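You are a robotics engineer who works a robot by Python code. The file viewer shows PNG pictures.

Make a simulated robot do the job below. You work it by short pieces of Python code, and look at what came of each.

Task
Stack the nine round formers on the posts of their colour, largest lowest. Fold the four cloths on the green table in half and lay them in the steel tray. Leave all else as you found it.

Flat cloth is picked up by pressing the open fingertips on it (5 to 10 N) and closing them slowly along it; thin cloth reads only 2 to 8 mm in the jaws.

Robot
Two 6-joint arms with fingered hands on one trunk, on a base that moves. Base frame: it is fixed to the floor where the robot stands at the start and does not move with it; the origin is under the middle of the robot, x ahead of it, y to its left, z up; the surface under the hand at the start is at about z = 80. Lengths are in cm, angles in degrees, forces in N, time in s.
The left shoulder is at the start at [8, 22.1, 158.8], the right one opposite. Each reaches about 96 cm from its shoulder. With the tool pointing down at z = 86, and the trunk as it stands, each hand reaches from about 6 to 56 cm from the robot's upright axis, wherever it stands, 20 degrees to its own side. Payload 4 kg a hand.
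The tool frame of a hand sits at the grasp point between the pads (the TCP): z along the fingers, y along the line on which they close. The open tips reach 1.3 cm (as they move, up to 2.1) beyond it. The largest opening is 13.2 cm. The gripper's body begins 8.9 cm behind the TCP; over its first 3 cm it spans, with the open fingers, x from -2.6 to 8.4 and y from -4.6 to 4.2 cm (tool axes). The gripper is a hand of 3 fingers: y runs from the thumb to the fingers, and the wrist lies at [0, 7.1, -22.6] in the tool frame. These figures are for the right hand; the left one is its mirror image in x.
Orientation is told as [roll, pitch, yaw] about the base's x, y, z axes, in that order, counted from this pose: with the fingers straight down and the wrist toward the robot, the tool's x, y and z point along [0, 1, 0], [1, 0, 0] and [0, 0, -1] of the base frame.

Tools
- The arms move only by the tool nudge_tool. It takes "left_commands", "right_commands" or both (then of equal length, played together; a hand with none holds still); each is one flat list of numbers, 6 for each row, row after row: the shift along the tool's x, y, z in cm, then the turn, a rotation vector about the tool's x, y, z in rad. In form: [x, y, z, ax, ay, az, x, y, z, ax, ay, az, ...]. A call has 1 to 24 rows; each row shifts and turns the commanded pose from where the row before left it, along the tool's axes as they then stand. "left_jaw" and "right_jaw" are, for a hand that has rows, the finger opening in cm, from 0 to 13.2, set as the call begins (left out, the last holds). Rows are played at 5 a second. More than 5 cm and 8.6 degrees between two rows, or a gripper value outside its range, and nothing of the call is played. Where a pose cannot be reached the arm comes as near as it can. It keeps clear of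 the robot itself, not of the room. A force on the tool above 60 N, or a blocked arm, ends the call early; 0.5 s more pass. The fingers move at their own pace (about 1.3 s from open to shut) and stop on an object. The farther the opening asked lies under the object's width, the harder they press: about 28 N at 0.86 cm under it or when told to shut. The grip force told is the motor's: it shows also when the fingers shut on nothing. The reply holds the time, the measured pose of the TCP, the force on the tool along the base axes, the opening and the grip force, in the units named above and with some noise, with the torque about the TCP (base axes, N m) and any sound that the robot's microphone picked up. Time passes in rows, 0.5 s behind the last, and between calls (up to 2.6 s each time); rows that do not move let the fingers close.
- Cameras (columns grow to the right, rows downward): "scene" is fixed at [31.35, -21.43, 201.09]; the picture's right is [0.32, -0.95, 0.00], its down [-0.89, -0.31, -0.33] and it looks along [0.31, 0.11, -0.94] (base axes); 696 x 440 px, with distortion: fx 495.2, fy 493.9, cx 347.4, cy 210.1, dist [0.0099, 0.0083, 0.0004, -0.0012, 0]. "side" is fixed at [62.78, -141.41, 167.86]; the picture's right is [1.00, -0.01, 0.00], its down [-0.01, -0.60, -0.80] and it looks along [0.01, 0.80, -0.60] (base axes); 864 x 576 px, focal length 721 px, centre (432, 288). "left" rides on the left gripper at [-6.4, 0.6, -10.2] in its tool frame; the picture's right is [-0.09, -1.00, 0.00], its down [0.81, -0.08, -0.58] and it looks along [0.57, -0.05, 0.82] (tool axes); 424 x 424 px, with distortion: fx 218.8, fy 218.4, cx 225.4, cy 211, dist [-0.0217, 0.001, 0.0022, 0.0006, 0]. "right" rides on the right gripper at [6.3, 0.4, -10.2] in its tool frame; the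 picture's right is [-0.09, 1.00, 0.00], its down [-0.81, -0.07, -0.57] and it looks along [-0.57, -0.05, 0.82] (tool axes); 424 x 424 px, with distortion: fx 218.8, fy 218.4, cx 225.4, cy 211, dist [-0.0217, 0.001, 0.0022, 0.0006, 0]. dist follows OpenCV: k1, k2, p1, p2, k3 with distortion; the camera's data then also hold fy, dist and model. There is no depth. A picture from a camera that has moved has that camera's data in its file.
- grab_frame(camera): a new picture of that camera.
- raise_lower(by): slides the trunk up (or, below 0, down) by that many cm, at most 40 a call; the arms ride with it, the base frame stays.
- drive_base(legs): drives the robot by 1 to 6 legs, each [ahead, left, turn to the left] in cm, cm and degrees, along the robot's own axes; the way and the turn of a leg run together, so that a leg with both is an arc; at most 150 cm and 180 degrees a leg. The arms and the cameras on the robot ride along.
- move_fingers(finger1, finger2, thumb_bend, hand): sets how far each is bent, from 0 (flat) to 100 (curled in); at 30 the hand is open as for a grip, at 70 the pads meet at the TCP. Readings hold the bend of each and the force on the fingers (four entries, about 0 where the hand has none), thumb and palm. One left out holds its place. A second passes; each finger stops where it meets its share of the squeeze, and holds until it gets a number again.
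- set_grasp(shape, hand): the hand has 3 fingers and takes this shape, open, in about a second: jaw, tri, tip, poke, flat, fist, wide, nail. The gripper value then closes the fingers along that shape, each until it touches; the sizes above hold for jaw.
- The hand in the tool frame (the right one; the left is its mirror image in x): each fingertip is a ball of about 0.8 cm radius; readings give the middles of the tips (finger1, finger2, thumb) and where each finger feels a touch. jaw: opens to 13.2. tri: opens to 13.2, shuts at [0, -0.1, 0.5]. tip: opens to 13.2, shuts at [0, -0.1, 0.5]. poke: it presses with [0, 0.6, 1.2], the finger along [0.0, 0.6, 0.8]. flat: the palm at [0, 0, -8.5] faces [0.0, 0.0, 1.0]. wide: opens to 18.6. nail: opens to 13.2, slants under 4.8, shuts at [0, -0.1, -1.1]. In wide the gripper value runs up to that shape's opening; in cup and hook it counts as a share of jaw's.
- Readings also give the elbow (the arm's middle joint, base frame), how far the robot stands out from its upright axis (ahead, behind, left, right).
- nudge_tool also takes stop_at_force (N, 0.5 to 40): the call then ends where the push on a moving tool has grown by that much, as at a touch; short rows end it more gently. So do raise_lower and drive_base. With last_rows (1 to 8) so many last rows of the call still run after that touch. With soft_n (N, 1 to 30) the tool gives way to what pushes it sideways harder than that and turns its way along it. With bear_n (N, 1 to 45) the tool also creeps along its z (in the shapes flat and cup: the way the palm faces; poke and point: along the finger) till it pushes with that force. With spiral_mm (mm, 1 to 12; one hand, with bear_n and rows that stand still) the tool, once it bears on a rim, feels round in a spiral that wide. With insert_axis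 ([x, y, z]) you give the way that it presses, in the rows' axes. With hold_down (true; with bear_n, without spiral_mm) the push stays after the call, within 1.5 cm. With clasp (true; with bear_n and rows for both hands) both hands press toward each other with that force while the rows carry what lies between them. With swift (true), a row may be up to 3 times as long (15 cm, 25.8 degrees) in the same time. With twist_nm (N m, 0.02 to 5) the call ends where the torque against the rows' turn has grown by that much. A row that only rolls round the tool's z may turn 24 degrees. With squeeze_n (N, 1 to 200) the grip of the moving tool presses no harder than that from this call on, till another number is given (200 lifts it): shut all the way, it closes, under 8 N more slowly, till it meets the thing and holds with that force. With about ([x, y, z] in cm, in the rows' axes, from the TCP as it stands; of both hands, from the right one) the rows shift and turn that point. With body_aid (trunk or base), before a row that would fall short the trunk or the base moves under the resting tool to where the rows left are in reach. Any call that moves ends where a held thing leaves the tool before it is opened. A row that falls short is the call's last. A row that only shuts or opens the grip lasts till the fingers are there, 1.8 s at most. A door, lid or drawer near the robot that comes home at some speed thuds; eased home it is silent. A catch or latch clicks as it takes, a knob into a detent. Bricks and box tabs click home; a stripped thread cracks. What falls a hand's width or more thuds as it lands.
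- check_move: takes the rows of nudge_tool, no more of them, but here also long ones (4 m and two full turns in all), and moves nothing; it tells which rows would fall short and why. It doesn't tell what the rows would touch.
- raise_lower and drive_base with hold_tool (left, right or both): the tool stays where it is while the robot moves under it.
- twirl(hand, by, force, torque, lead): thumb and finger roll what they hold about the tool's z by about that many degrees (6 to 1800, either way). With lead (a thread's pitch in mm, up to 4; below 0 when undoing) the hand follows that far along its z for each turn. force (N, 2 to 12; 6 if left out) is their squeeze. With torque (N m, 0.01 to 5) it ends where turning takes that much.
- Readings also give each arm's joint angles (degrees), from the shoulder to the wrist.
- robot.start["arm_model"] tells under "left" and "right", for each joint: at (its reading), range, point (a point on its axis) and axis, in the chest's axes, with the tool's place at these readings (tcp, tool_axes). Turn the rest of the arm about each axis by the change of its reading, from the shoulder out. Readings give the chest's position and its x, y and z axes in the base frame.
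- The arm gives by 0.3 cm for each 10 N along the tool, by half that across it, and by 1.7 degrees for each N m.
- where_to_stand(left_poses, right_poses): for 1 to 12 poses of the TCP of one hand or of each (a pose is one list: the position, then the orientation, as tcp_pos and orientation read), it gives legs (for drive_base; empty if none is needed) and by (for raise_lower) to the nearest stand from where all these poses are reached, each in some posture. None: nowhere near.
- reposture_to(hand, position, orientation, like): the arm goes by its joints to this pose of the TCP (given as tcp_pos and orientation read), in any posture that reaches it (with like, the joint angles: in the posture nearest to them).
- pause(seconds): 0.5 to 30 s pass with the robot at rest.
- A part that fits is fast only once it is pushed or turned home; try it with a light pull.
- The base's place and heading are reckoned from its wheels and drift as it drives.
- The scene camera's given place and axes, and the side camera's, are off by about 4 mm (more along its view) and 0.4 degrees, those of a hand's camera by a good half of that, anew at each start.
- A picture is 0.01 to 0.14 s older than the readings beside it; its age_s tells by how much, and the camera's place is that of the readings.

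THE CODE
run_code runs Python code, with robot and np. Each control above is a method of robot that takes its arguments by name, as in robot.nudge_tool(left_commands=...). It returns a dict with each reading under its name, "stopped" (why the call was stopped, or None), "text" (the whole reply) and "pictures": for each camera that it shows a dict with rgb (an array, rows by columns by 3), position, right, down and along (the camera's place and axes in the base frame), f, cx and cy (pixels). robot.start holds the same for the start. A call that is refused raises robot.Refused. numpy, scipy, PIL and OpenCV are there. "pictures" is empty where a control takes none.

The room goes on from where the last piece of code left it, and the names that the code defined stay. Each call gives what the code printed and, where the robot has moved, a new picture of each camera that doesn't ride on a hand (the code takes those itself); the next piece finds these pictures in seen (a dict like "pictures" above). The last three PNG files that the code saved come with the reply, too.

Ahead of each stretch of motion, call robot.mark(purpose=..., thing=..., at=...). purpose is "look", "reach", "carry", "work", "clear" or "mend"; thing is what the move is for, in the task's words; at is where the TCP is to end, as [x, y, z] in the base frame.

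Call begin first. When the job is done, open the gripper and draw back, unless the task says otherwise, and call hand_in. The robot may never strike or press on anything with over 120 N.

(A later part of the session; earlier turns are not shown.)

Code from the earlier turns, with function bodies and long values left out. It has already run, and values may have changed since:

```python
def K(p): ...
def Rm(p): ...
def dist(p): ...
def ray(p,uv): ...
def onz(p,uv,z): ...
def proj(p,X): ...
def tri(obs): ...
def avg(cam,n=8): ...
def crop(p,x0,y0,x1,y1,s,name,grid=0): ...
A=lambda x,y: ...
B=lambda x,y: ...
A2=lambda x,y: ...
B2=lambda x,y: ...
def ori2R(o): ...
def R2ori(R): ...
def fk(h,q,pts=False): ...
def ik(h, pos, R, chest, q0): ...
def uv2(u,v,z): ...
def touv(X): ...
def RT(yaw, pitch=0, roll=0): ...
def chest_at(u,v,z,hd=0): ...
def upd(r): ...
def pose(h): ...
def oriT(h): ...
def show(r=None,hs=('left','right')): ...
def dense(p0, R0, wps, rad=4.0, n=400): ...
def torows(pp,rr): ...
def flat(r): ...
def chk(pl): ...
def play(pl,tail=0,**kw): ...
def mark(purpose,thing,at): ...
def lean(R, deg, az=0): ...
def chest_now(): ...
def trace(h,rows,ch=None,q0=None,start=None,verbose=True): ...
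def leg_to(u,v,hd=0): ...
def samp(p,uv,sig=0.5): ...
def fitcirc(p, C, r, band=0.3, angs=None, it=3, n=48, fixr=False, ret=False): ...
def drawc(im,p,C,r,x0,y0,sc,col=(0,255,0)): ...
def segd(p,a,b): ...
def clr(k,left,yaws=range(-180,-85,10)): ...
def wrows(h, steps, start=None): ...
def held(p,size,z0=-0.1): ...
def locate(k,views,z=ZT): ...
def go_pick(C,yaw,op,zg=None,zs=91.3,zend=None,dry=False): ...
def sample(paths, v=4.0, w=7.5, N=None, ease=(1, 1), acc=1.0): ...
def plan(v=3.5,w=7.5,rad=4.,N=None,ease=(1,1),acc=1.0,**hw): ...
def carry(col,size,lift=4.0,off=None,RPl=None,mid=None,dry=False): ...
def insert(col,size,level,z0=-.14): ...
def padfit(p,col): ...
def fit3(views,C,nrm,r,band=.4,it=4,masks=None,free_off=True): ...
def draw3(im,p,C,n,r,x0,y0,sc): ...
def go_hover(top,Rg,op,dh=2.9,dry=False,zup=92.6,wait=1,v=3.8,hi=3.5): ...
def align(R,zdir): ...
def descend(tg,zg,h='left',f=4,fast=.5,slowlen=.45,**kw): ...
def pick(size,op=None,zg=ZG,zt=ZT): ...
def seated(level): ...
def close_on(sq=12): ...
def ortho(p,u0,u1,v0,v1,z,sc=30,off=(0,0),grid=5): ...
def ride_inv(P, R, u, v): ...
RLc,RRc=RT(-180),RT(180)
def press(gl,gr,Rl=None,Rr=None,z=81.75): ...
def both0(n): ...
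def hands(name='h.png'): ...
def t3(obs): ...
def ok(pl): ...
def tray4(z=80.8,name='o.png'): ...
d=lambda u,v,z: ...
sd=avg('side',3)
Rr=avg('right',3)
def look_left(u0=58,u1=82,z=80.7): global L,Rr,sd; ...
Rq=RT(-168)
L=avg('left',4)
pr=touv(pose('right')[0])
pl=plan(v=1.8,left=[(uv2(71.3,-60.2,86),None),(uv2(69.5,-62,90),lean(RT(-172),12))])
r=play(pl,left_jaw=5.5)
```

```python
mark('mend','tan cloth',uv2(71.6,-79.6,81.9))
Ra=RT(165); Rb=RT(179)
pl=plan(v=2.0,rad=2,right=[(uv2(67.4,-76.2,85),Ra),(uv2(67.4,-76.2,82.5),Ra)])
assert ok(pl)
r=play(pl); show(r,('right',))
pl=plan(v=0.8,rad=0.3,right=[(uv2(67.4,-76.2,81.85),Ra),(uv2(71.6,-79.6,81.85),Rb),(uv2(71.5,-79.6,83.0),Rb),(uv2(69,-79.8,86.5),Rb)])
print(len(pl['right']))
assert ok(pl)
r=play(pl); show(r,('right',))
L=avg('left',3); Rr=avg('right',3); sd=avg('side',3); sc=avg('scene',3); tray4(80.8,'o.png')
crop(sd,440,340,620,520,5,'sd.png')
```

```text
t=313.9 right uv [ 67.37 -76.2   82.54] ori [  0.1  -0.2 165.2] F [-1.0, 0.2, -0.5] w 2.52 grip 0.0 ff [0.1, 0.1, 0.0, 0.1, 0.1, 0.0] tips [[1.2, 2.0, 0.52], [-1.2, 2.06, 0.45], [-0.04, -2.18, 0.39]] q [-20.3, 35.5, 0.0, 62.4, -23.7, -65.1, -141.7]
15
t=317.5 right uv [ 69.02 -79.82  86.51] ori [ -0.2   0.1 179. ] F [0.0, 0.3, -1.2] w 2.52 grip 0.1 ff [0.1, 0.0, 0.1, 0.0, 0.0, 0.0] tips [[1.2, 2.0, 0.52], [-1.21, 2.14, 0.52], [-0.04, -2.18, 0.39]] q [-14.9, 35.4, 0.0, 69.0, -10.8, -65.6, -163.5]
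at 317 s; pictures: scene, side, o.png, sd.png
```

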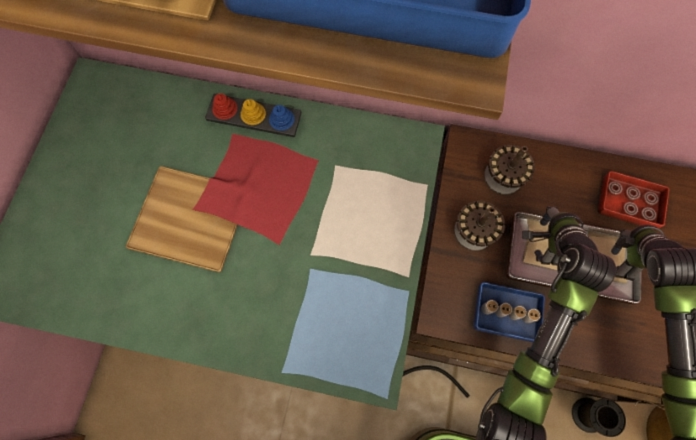

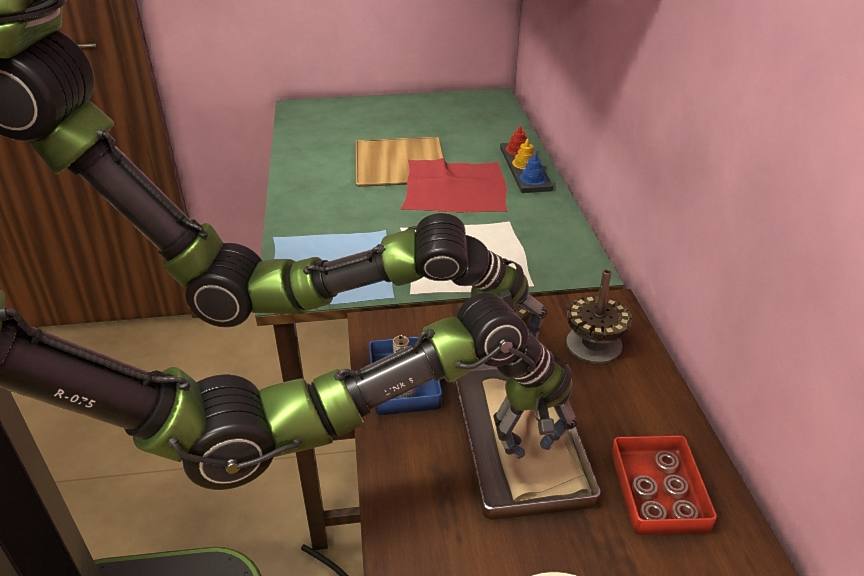

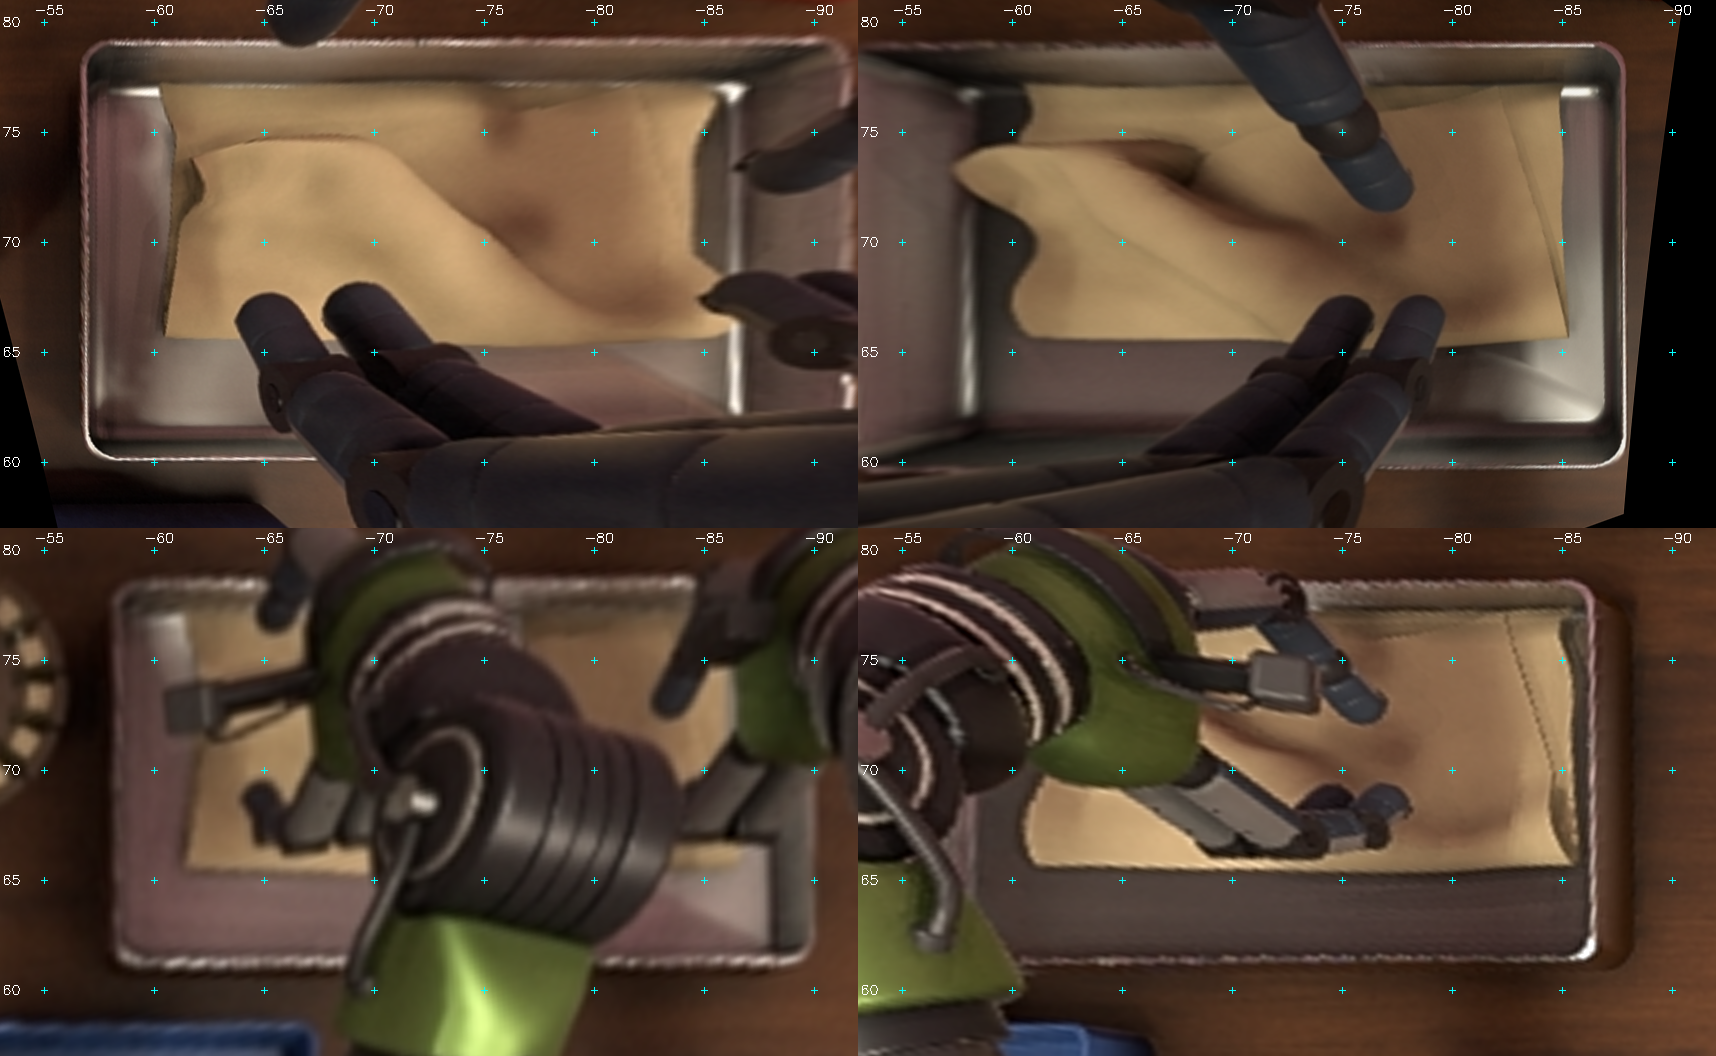

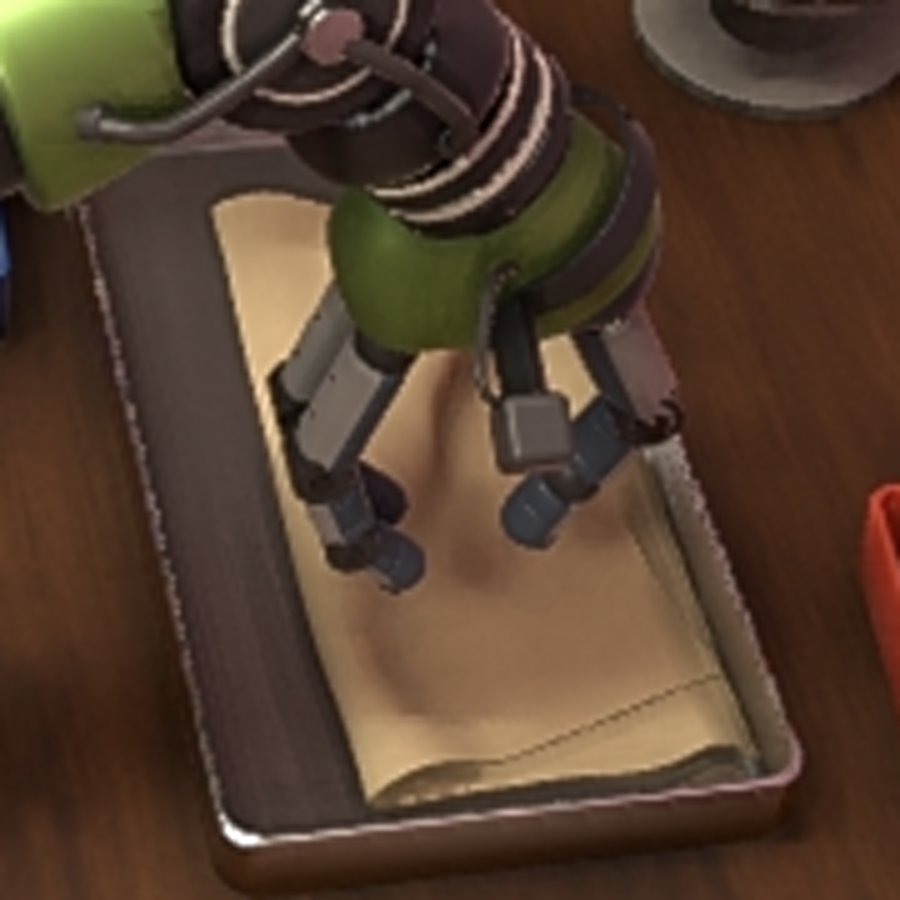

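```python
RL1=lean(RT(-177),1); RR1=lean(RT(179),1)
vL,vR=-64.9,-80.9
mark('mend','tan cloth',uv2(66.65,-72.9,81.9))
pl=plan(v=1.6,rad=1.5,left=[(uv2(66.7,vL,85.5),RL1),(uv2(66.7,vL,82.7),RL1)],right=[(uv2(66.6,vR,84.8),RR1),(uv2(66.6,vR,82.7),RR1)])
assert ok(pl)
r=play(pl,left_jaw=3.2,right_jaw=3.2); show(r)
pl=plan(N=2,left=[(uv2(66.7,vL,81.9),RL1)],right=[(uv2(66.6,vR,81.9),RR1)])
r=play(pl,tail=2,bear_n=5); show(r)
hp=hands('h.png')
```

```text
t=319.4 left uv [ 66.65 -64.91  82.71] ori [   0.     1.1 -176.8] F [0.2, 0.3, 0.1] w 3.15 grip 0.2 ff [0.0, 0.0, 0.0, 0.1, 0.0, 0.1] tips [[-1.16, 2.41, 0.49], [1.18, 2.4, 0.54], [-0.03, -2.39, 0.44]] q [-15.1, 29.4, 0.0, 72.4, -13.8, -62.8, -159.3]
t=319.4 right uv [ 66.59 -80.94  82.68] ori [  0.    1.1 179. ] F [-0.8, 0.2, -0.5] w 3.2 grip 0.1 ff [0.0, 0.1, 0.0, 0.1, 0.0, 0.0] tips [[1.22, 2.43, 0.47], [-1.14, 2.36, 0.56], [-0.03, -2.53, 0.39]] q [-14.6, 29.4, 0.0, 72.5, -11.3, -62.1, -163.2]
t=320.8 left uv [ 66.72 -64.93  81.84] ori [   0.     0.9 -177.3] F [-1.0, -0.5, 7.5] w 3.28 grip 0.1 ff [5.5, 1.7, 0.1, 0.0, 0.0, 0.0] tips [[-1.16, 2.41, 0.49], [1.18, 2.4, 0.54], [-0.03, -2.39, 0.44]] q [-14.9, 29.8, 0.0, 70.2, -13.4, -61.1, -159.5]
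t=320.8 right uv [ 66.59 -80.84  81.85] ori [  0.    1.2 179. ] F [-1.0, 0.1, 8.0] w 3.28 grip 0.0 ff [4.4, 2.0, 0.0, 0.1, 0.0, 0.0] tips [[1.22, 2.43, 0.47], [-1.14, 2.36, 0.56], [-0.03, -2.53, 0.39]] q [-14.7, 29.5, 0.0, 70.7, -11.4, -60.4, -162.8]
at 321 s; pictures: scene, side, h.png
```

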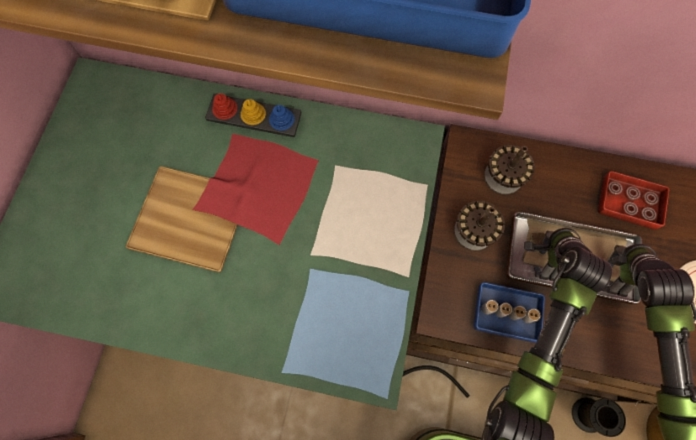

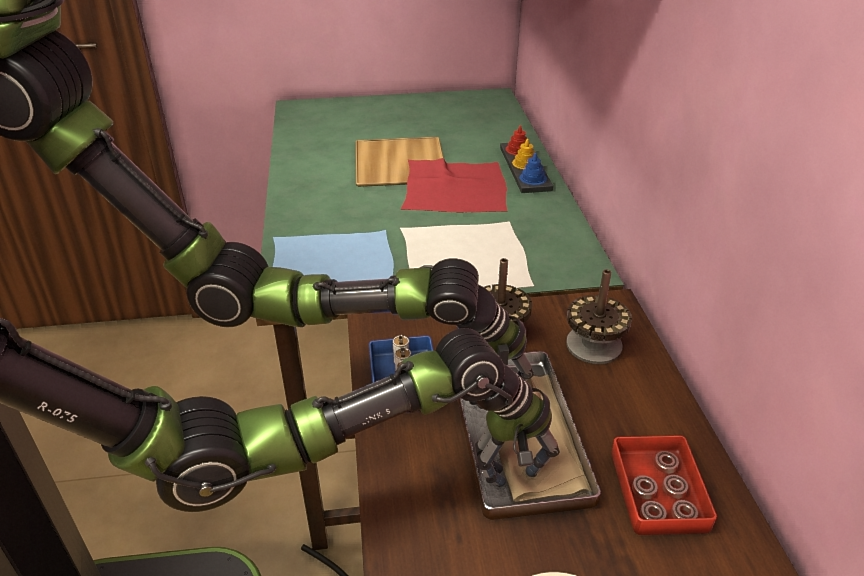

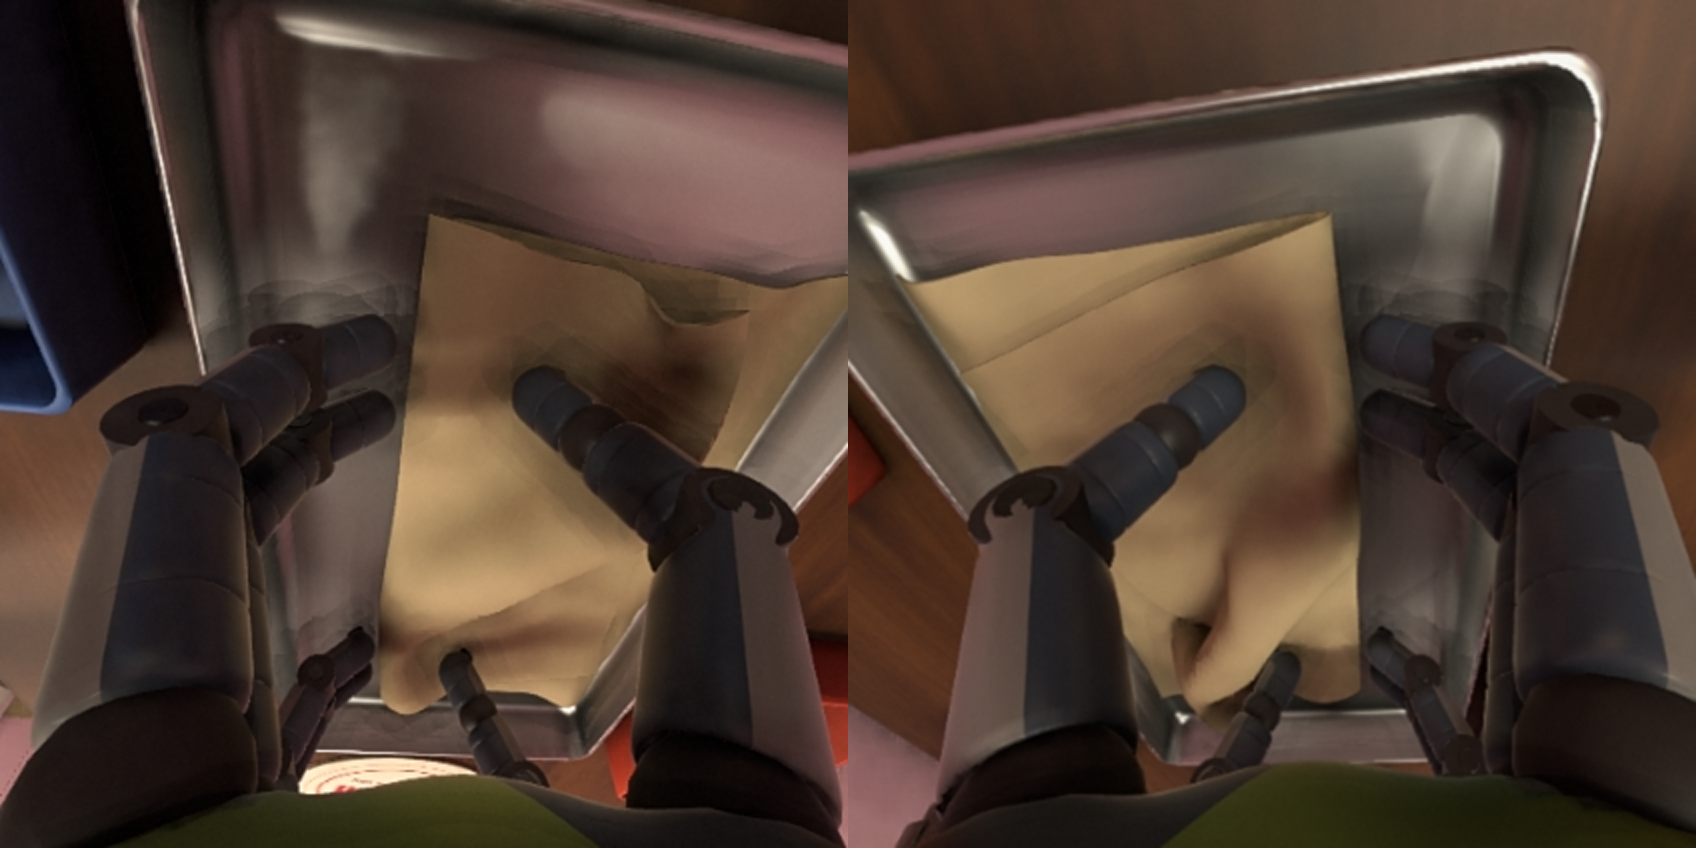

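```python
mark('reach','tan cloth',uv2(66.65,-72.9,81.9))
r=play(both0(9),left_jaw=0,right_jaw=0,bear_n=6,squeeze_n=20); show(r)
hp=hands('h.png')
```

```text
t=323.5 left uv [ 66.74 -65.01  81.9 ] ori [   0.2    1.2 -177.4] F [-0.1, -2.1, 6.4] w 0.0 grip 20.2 ff [1.0, 0.0, 0.0, 0.0, 0.0, 0.0] tips [[-1.19, 0.79, 0.58], [1.16, 0.84, 0.47], [-0.05, -0.86, 0.37]] q [-15.0, 29.6, 0.0, 70.8, -13.5, -61.1, -159.5]
t=323.5 right uv [ 66.61 -80.75  81.88] ori [ -0.1   1.3 179.1] F [-0.4, 2.6, 2.8] w 0.0 grip 20.1 ff [0.0, 0.0, 0.0, 0.0, 0.0, 0.0] tips [[1.25, 0.34, 0.52], [-1.23, 0.39, 0.53], [-0.04, -1.12, 0.47]] q [-14.7, 29.4, 0.0, 71.0, -11.4, -60.4, -162.8]
at 324 s; pictures: scene, side, h.png
```

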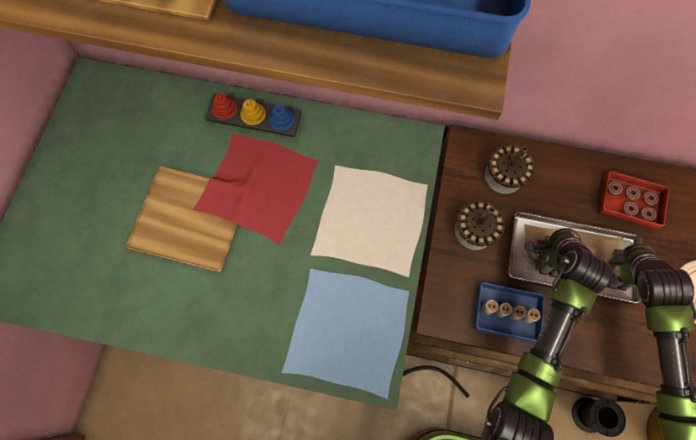

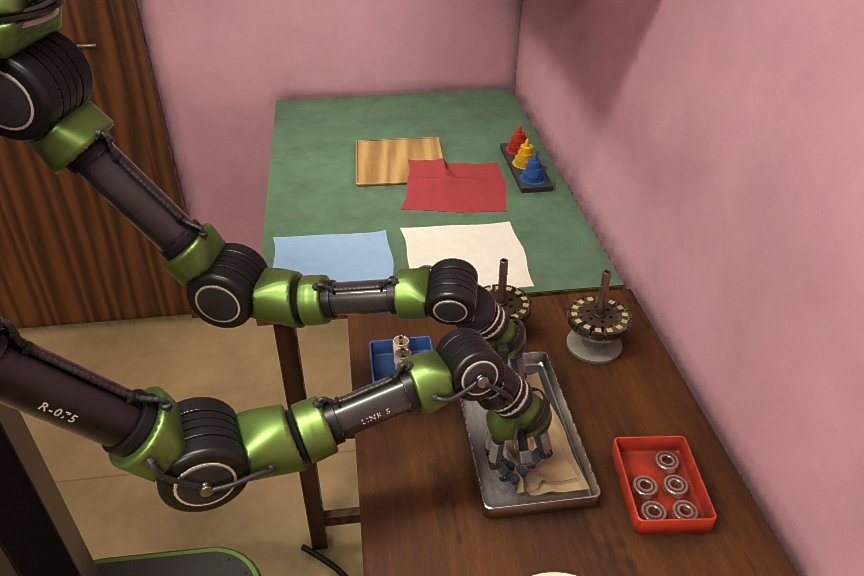

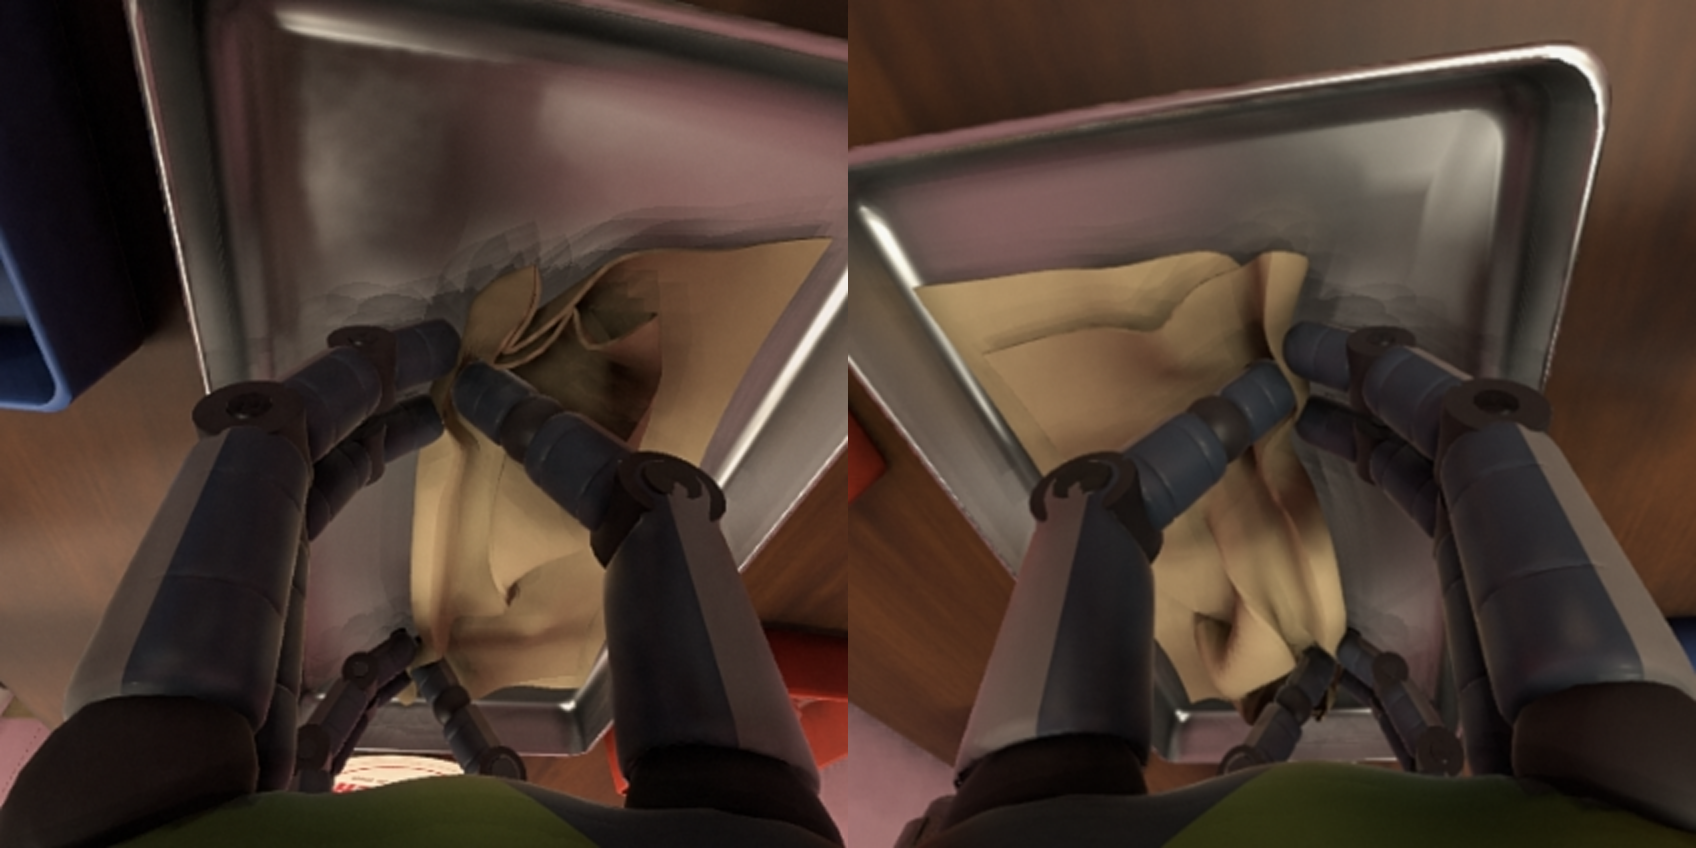

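```python
vL,vR=-64.5,-80.0
mark('carry','tan cloth',uv2(75.5,-72.2,96.5))
pl=plan(v=1.8,rad=3,left=[(uv2(68.5,-64.9,88),None),(uv2(72,vL,94),None),(uv2(75.5,vL,96.5),lean(RLc,22))],right=[(uv2(68.5,-80.5,88),None),(uv2(72,vR,94),None),(uv2(75.5,vR,96.5),lean(RRc,22))])
print(len(pl['left'])); assert ok(pl)
r=play(pl); show(r)
sd=avg('side',3); crop(sd,480,300,680,500,5,'sd.png',grid=20)
hp=hands('h.png')
```

```text
12
t=326.5 left uv [ 75.61 -64.44  96.16] ori [  -0.4   21.8 -179.9] F [0.5, -1.0, -0.8] w 0.0 grip 19.7 ff [0.0, 0.1, 0.0, 0.0, 0.0, 0.1] tips [[-1.19, 0.79, 0.58], [1.16, 0.84, 0.47], [-0.05, -0.86, 0.37]] q [-14.0, 34.6, 0.0, 79.6, -16.4, -54.2, -163.5]
t=326.5 right uv [ 75.57 -80.05  96.21] ori [   0.1   21.4 -179.9] F [-0.7, 0.1, -0.5] w 0.0 grip 19.4 ff [0.0, 0.0, 0.0, 0.1, 0.0, 0.1] tips [[1.25, 0.34, 0.52], [-1.23, 0.25, 0.42], [0.09, -0.92, 0.43]] q [-15.0, 35.5, 0.0, 78.5, -15.8, -54.1, -163.8]
at 328 s; pictures: scene, side, sd.png, h.png
```

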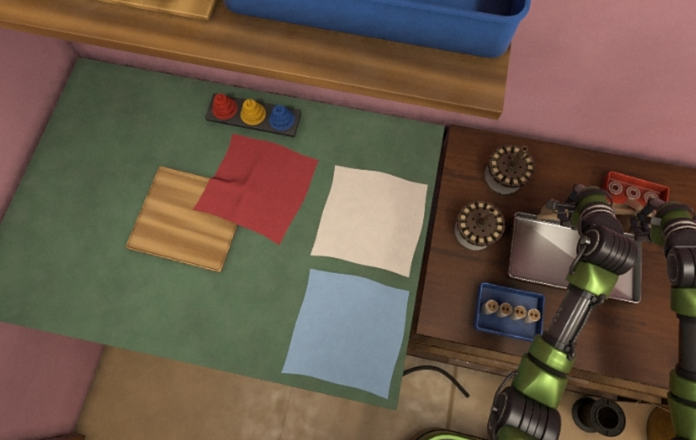

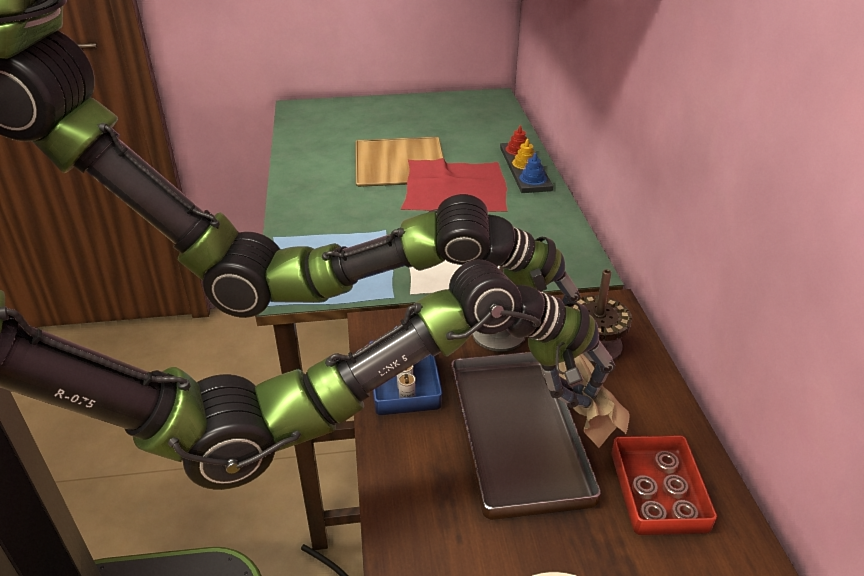

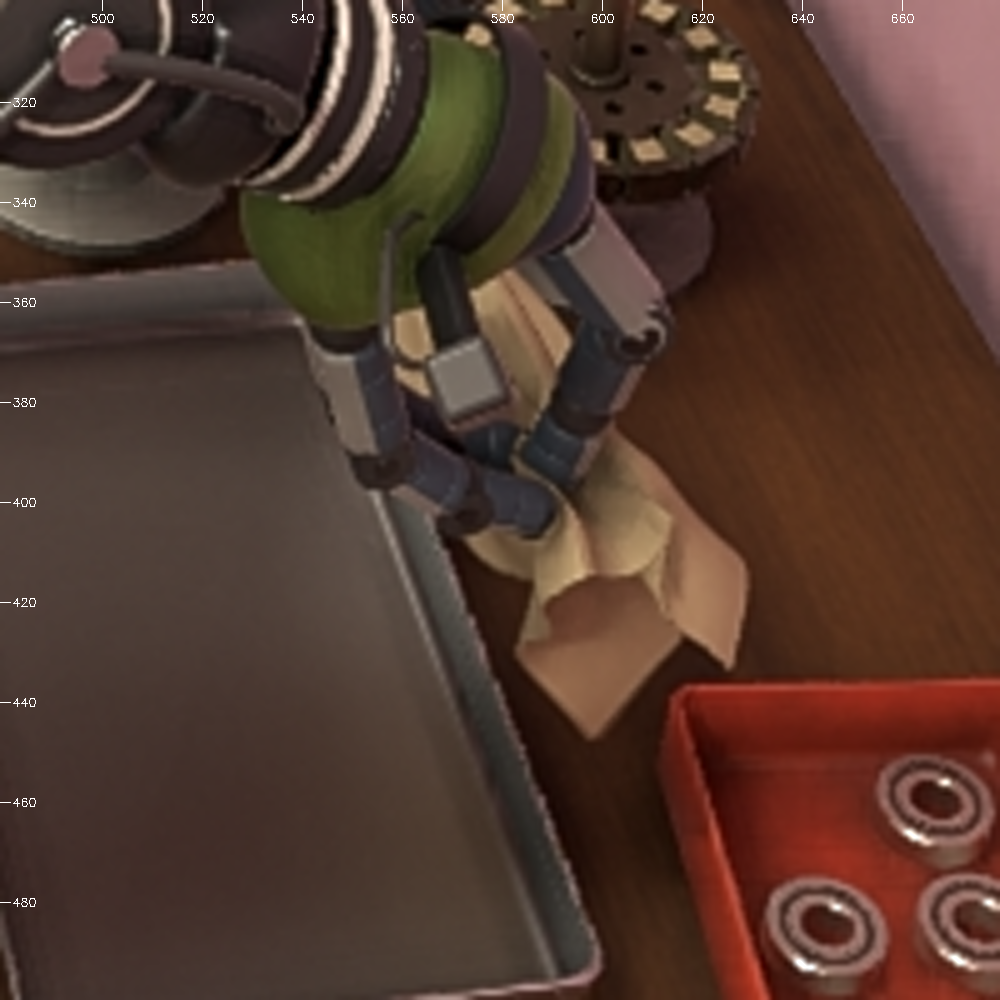

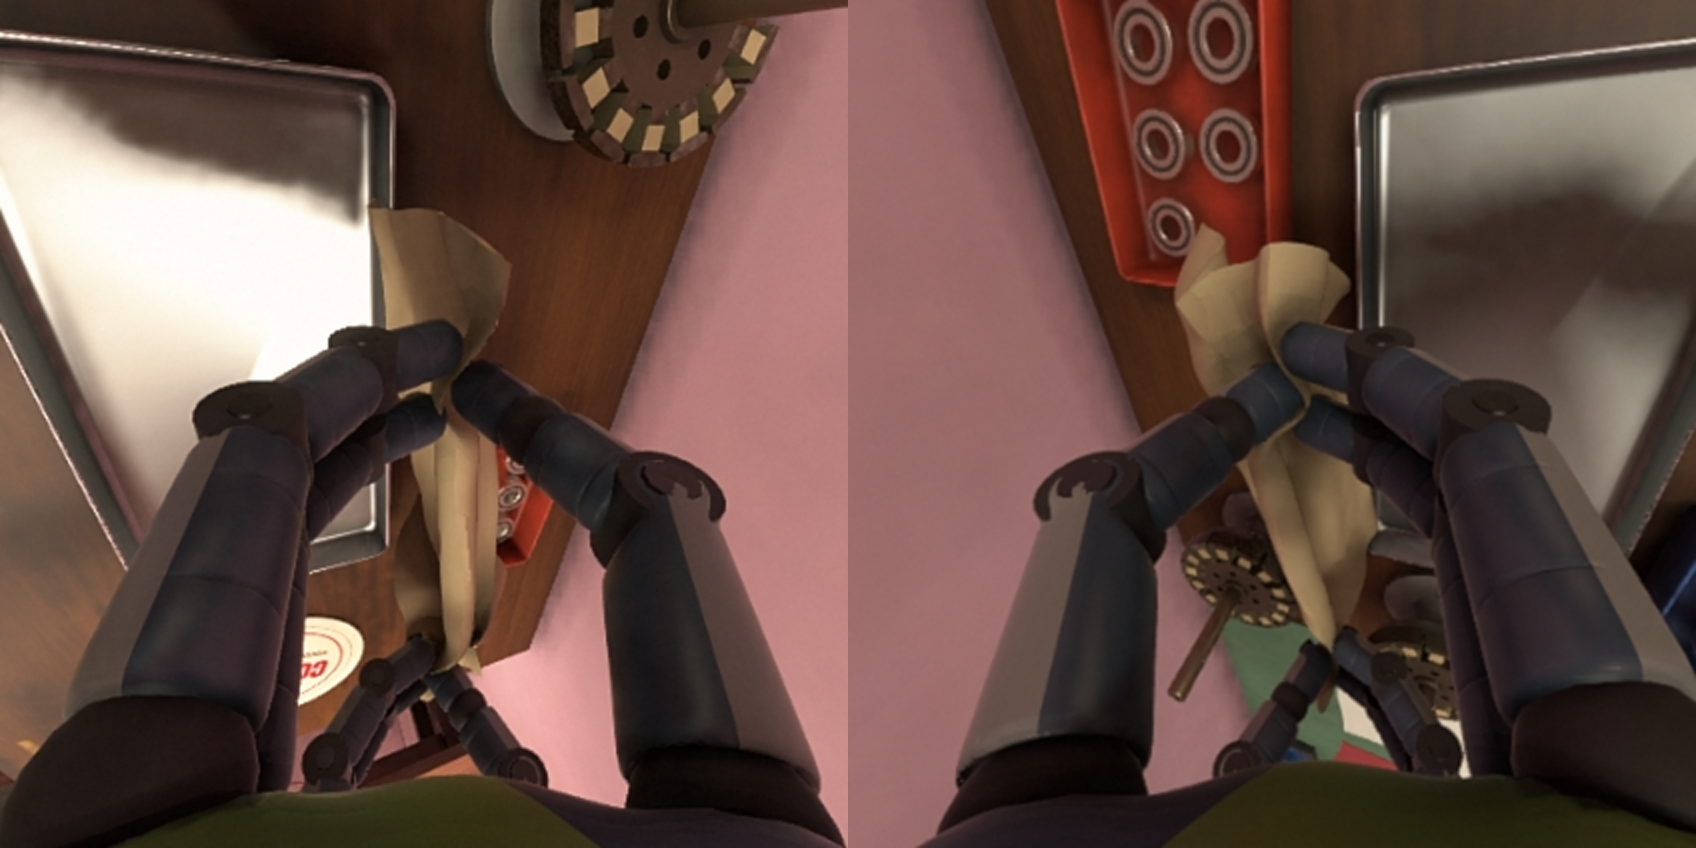

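```python
mark('carry','tan cloth',uv2(65.8,-72.2,84.4))
pl=plan(v=1.3,rad=2.5,left=[(uv2(74.8,vL,91.8),None),(uv2(65.8,vL,84.4),lean(RLc,12))],right=[(uv2(74.8,vR,91.8),None),(uv2(65.8,vR,84.4),lean(RRc,12))])
assert ok(pl)
r=play(pl); show(r)
def traylook(z=80.8):
    global L,Rr,sd,sc
    L=avg('left',3); Rr=avg('right',3); sd=avg('side',3); sc=avg('scene',3); tray4(z,'o.png')
    crop(sd,440,340,620,520,5,'sd.png')
traylook(); hp=hands('h.png')
```

```text
t=330.9 left uv [ 65.71 -64.49  84.35] ori [  0.   11.7 180. ] F [0.9, -0.7, -0.3] w 0.0 grip 20.1 ff [0.0, 0.0, 0.0, 0.0, 0.0, 0.1] tips [[-1.19, 0.79, 0.58], [1.16, 0.84, 0.47], [-0.05, -0.86, 0.37]] q [-15.7, 21.2, 0.0, 85.1, -15.2, -56.5, -161.3]
t=330.9 right uv [ 65.87 -80.03  84.38] ori [  0.   12.4 180. ] F [-1.1, 0.3, -0.5] w 0.0 grip 20.1 ff [0.1, 0.0, 0.0, 0.0, 0.0, 0.1] tips [[1.25, 0.34, 0.52], [-1.23, 0.25, 0.42], [0.09, -0.92, 0.43]] q [-16.8, 21.8, 0.0, 84.1, -15.8, -55.5, -160.8]
at 331 s; pictures: scene, side, o.png, sd.png, h.png
```

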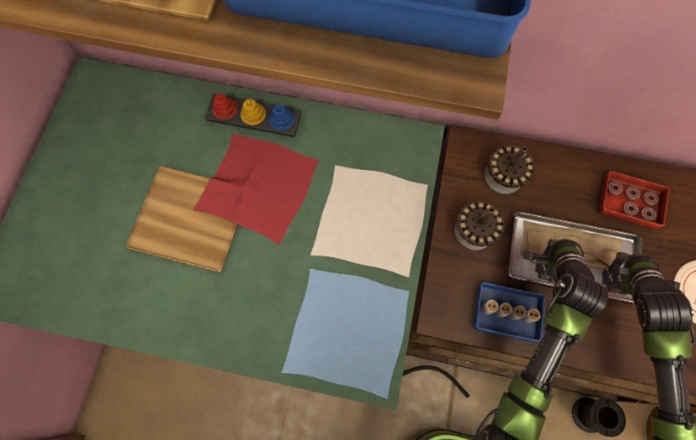

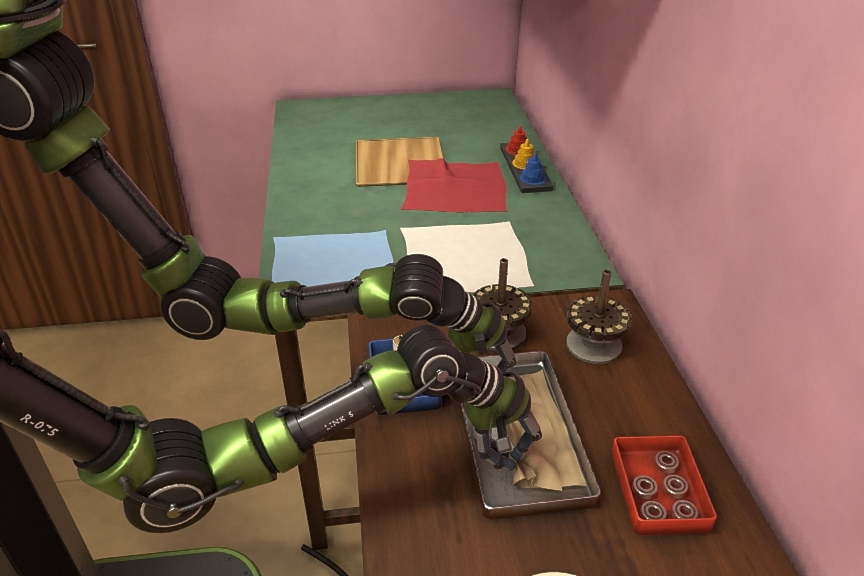

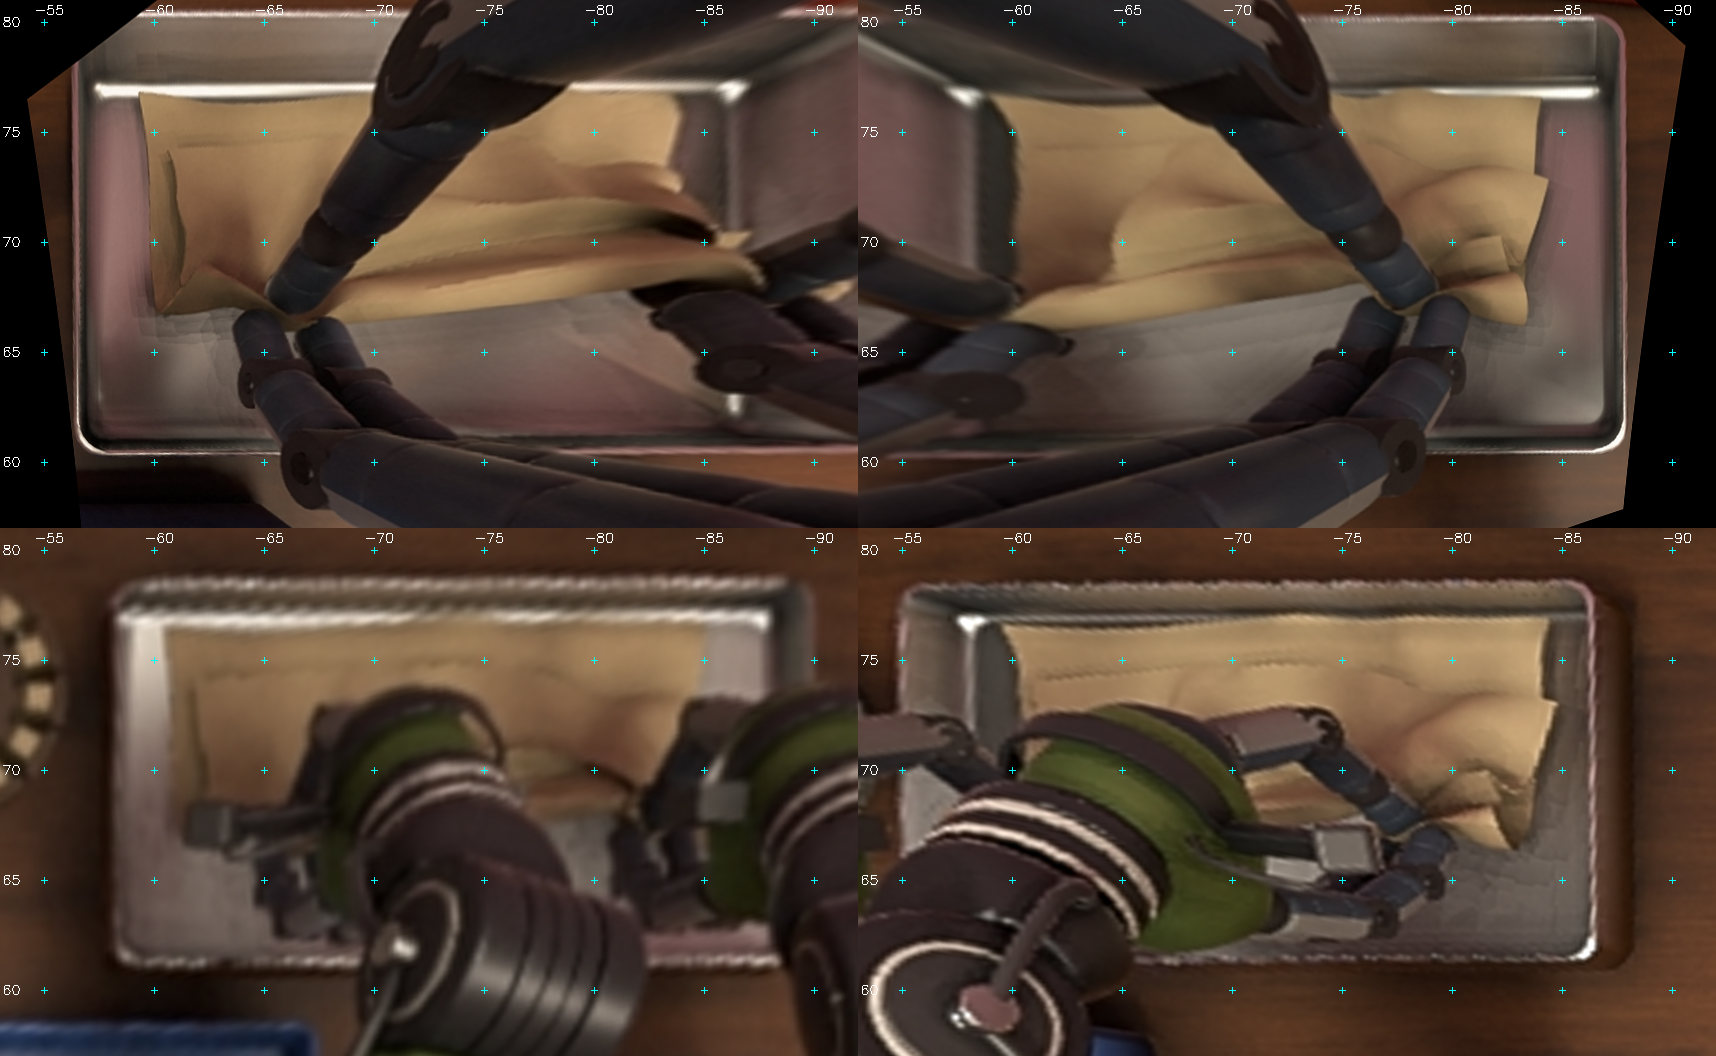

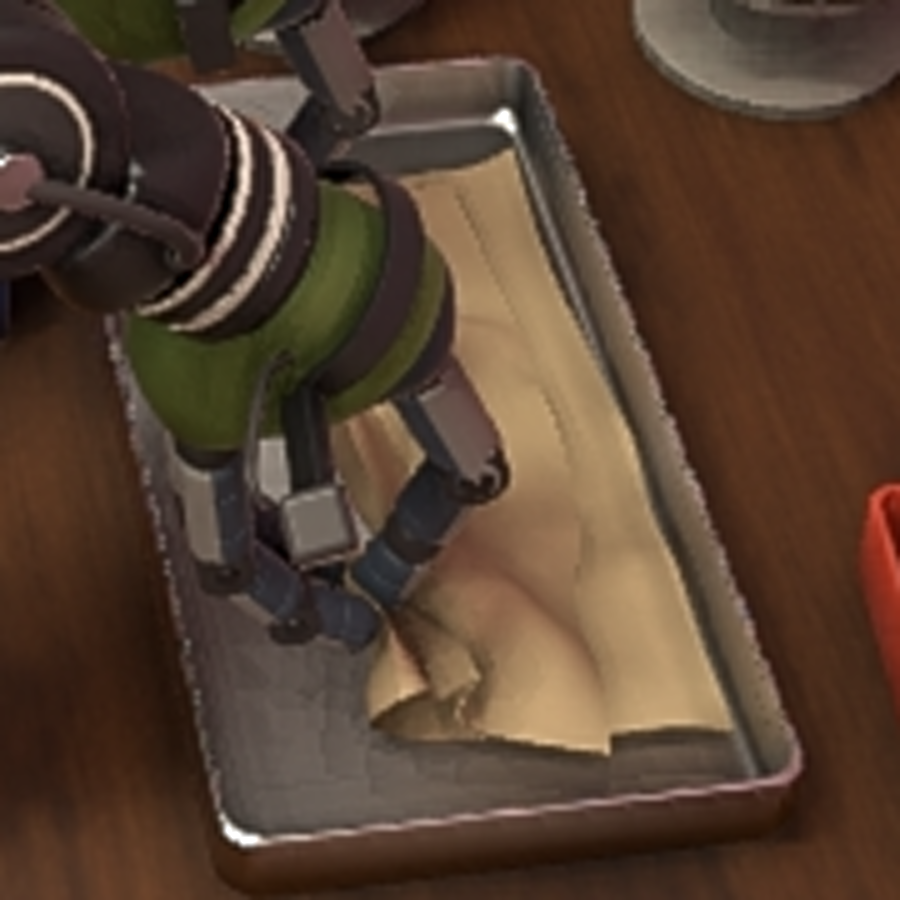

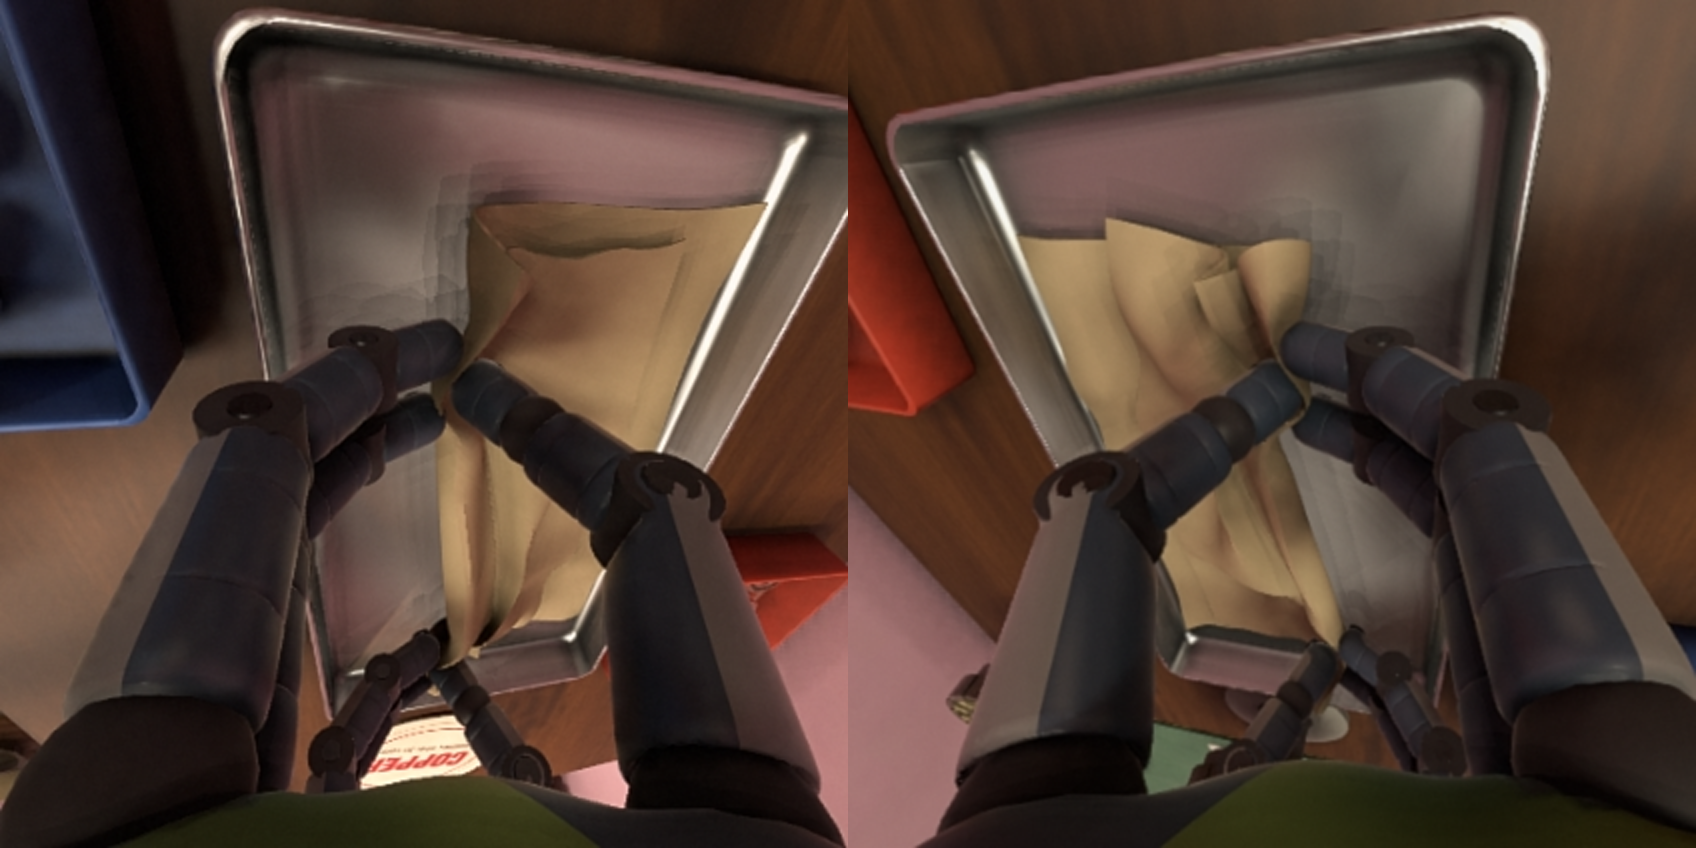

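```python
mark('clear','tan cloth',uv2(65.3,-72.2,82.3))
pl=plan(v=0.9,left=[(uv2(65.3,vL,82.35),lean(RT(-179),2))],right=[(uv2(65.3,vR,82.35),lean(RRc,2))])
assert ok(pl)
r=play(pl); show(r)
r=robot.move_fingers(hand='right',thumb_bend=42); upd(r)
r=robot.move_fingers(hand='left',thumb_bend=42); upd(r); show(r)
traylook(); hp=hands('h.png')
```

```text
t=332.2 left uv [ 65.31 -64.47  82.4 ] ori [   0.3    2.5 -179. ] F [0.7, -0.7, 0.1] w 0.0 grip 20.1 ff [0.0, 0.1, 0.0, 0.1, 0.1, 0.0] tips [[-1.19, 0.79, 0.58], [1.25, 0.97, 0.53], [0.05, -0.72, 0.4]] q [-14.8, 25.9, 0.0, 77.2, -12.2, -62.2, -161.9]
t=332.2 right uv [ 65.25 -80.    82.33] ori [  0.2   1.9 180. ] F [-0.1, 0.0, 0.4] w 0.0 grip 19.8 ff [0.0, 0.0, 0.0, 0.0, 0.0, 0.0] tips [[1.25, 0.34, 0.52], [-1.23, 0.25, 0.42], [0.09, -0.92, 0.43]] q [-15.9, 27.0, 0.0, 75.6, -11.8, -62.1, -163.0]
t=335.0 left uv [ 65.32 -64.49  82.41] ori [   0.3    2.5 -179. ] F [0.4, -0.2, -0.1] w 2.81 grip 0.1 ff [0.0, 0.0, 0.0, 0.1, 0.0, 0.1] tips [[-1.23, -1.15, -0.3], [1.14, -0.8, -0.25], [-0.01, -5.2, 0.55]] q [-14.8, 25.9, 0.0, 77.3, -12.2, -62.2, -161.9]
t=335.0 right uv [ 65.26 -80.01  82.35] ori [  0.2   1.9 180. ] F [0.3, 0.0, 0.6] w 2.89 grip 0.1 ff [0.0, 0.0, 0.0, 0.0, 0.1, 0.1] tips [[1.19, -1.45, -0.32], [-1.16, -1.13, -0.25], [-0.03, -5.43, 0.39]] q [-15.9, 26.9, 0.0, 75.7, -11.8, -62.1, -163.0]
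at 335 s; pictures: scene, side, o.png, sd.png, h.png
```

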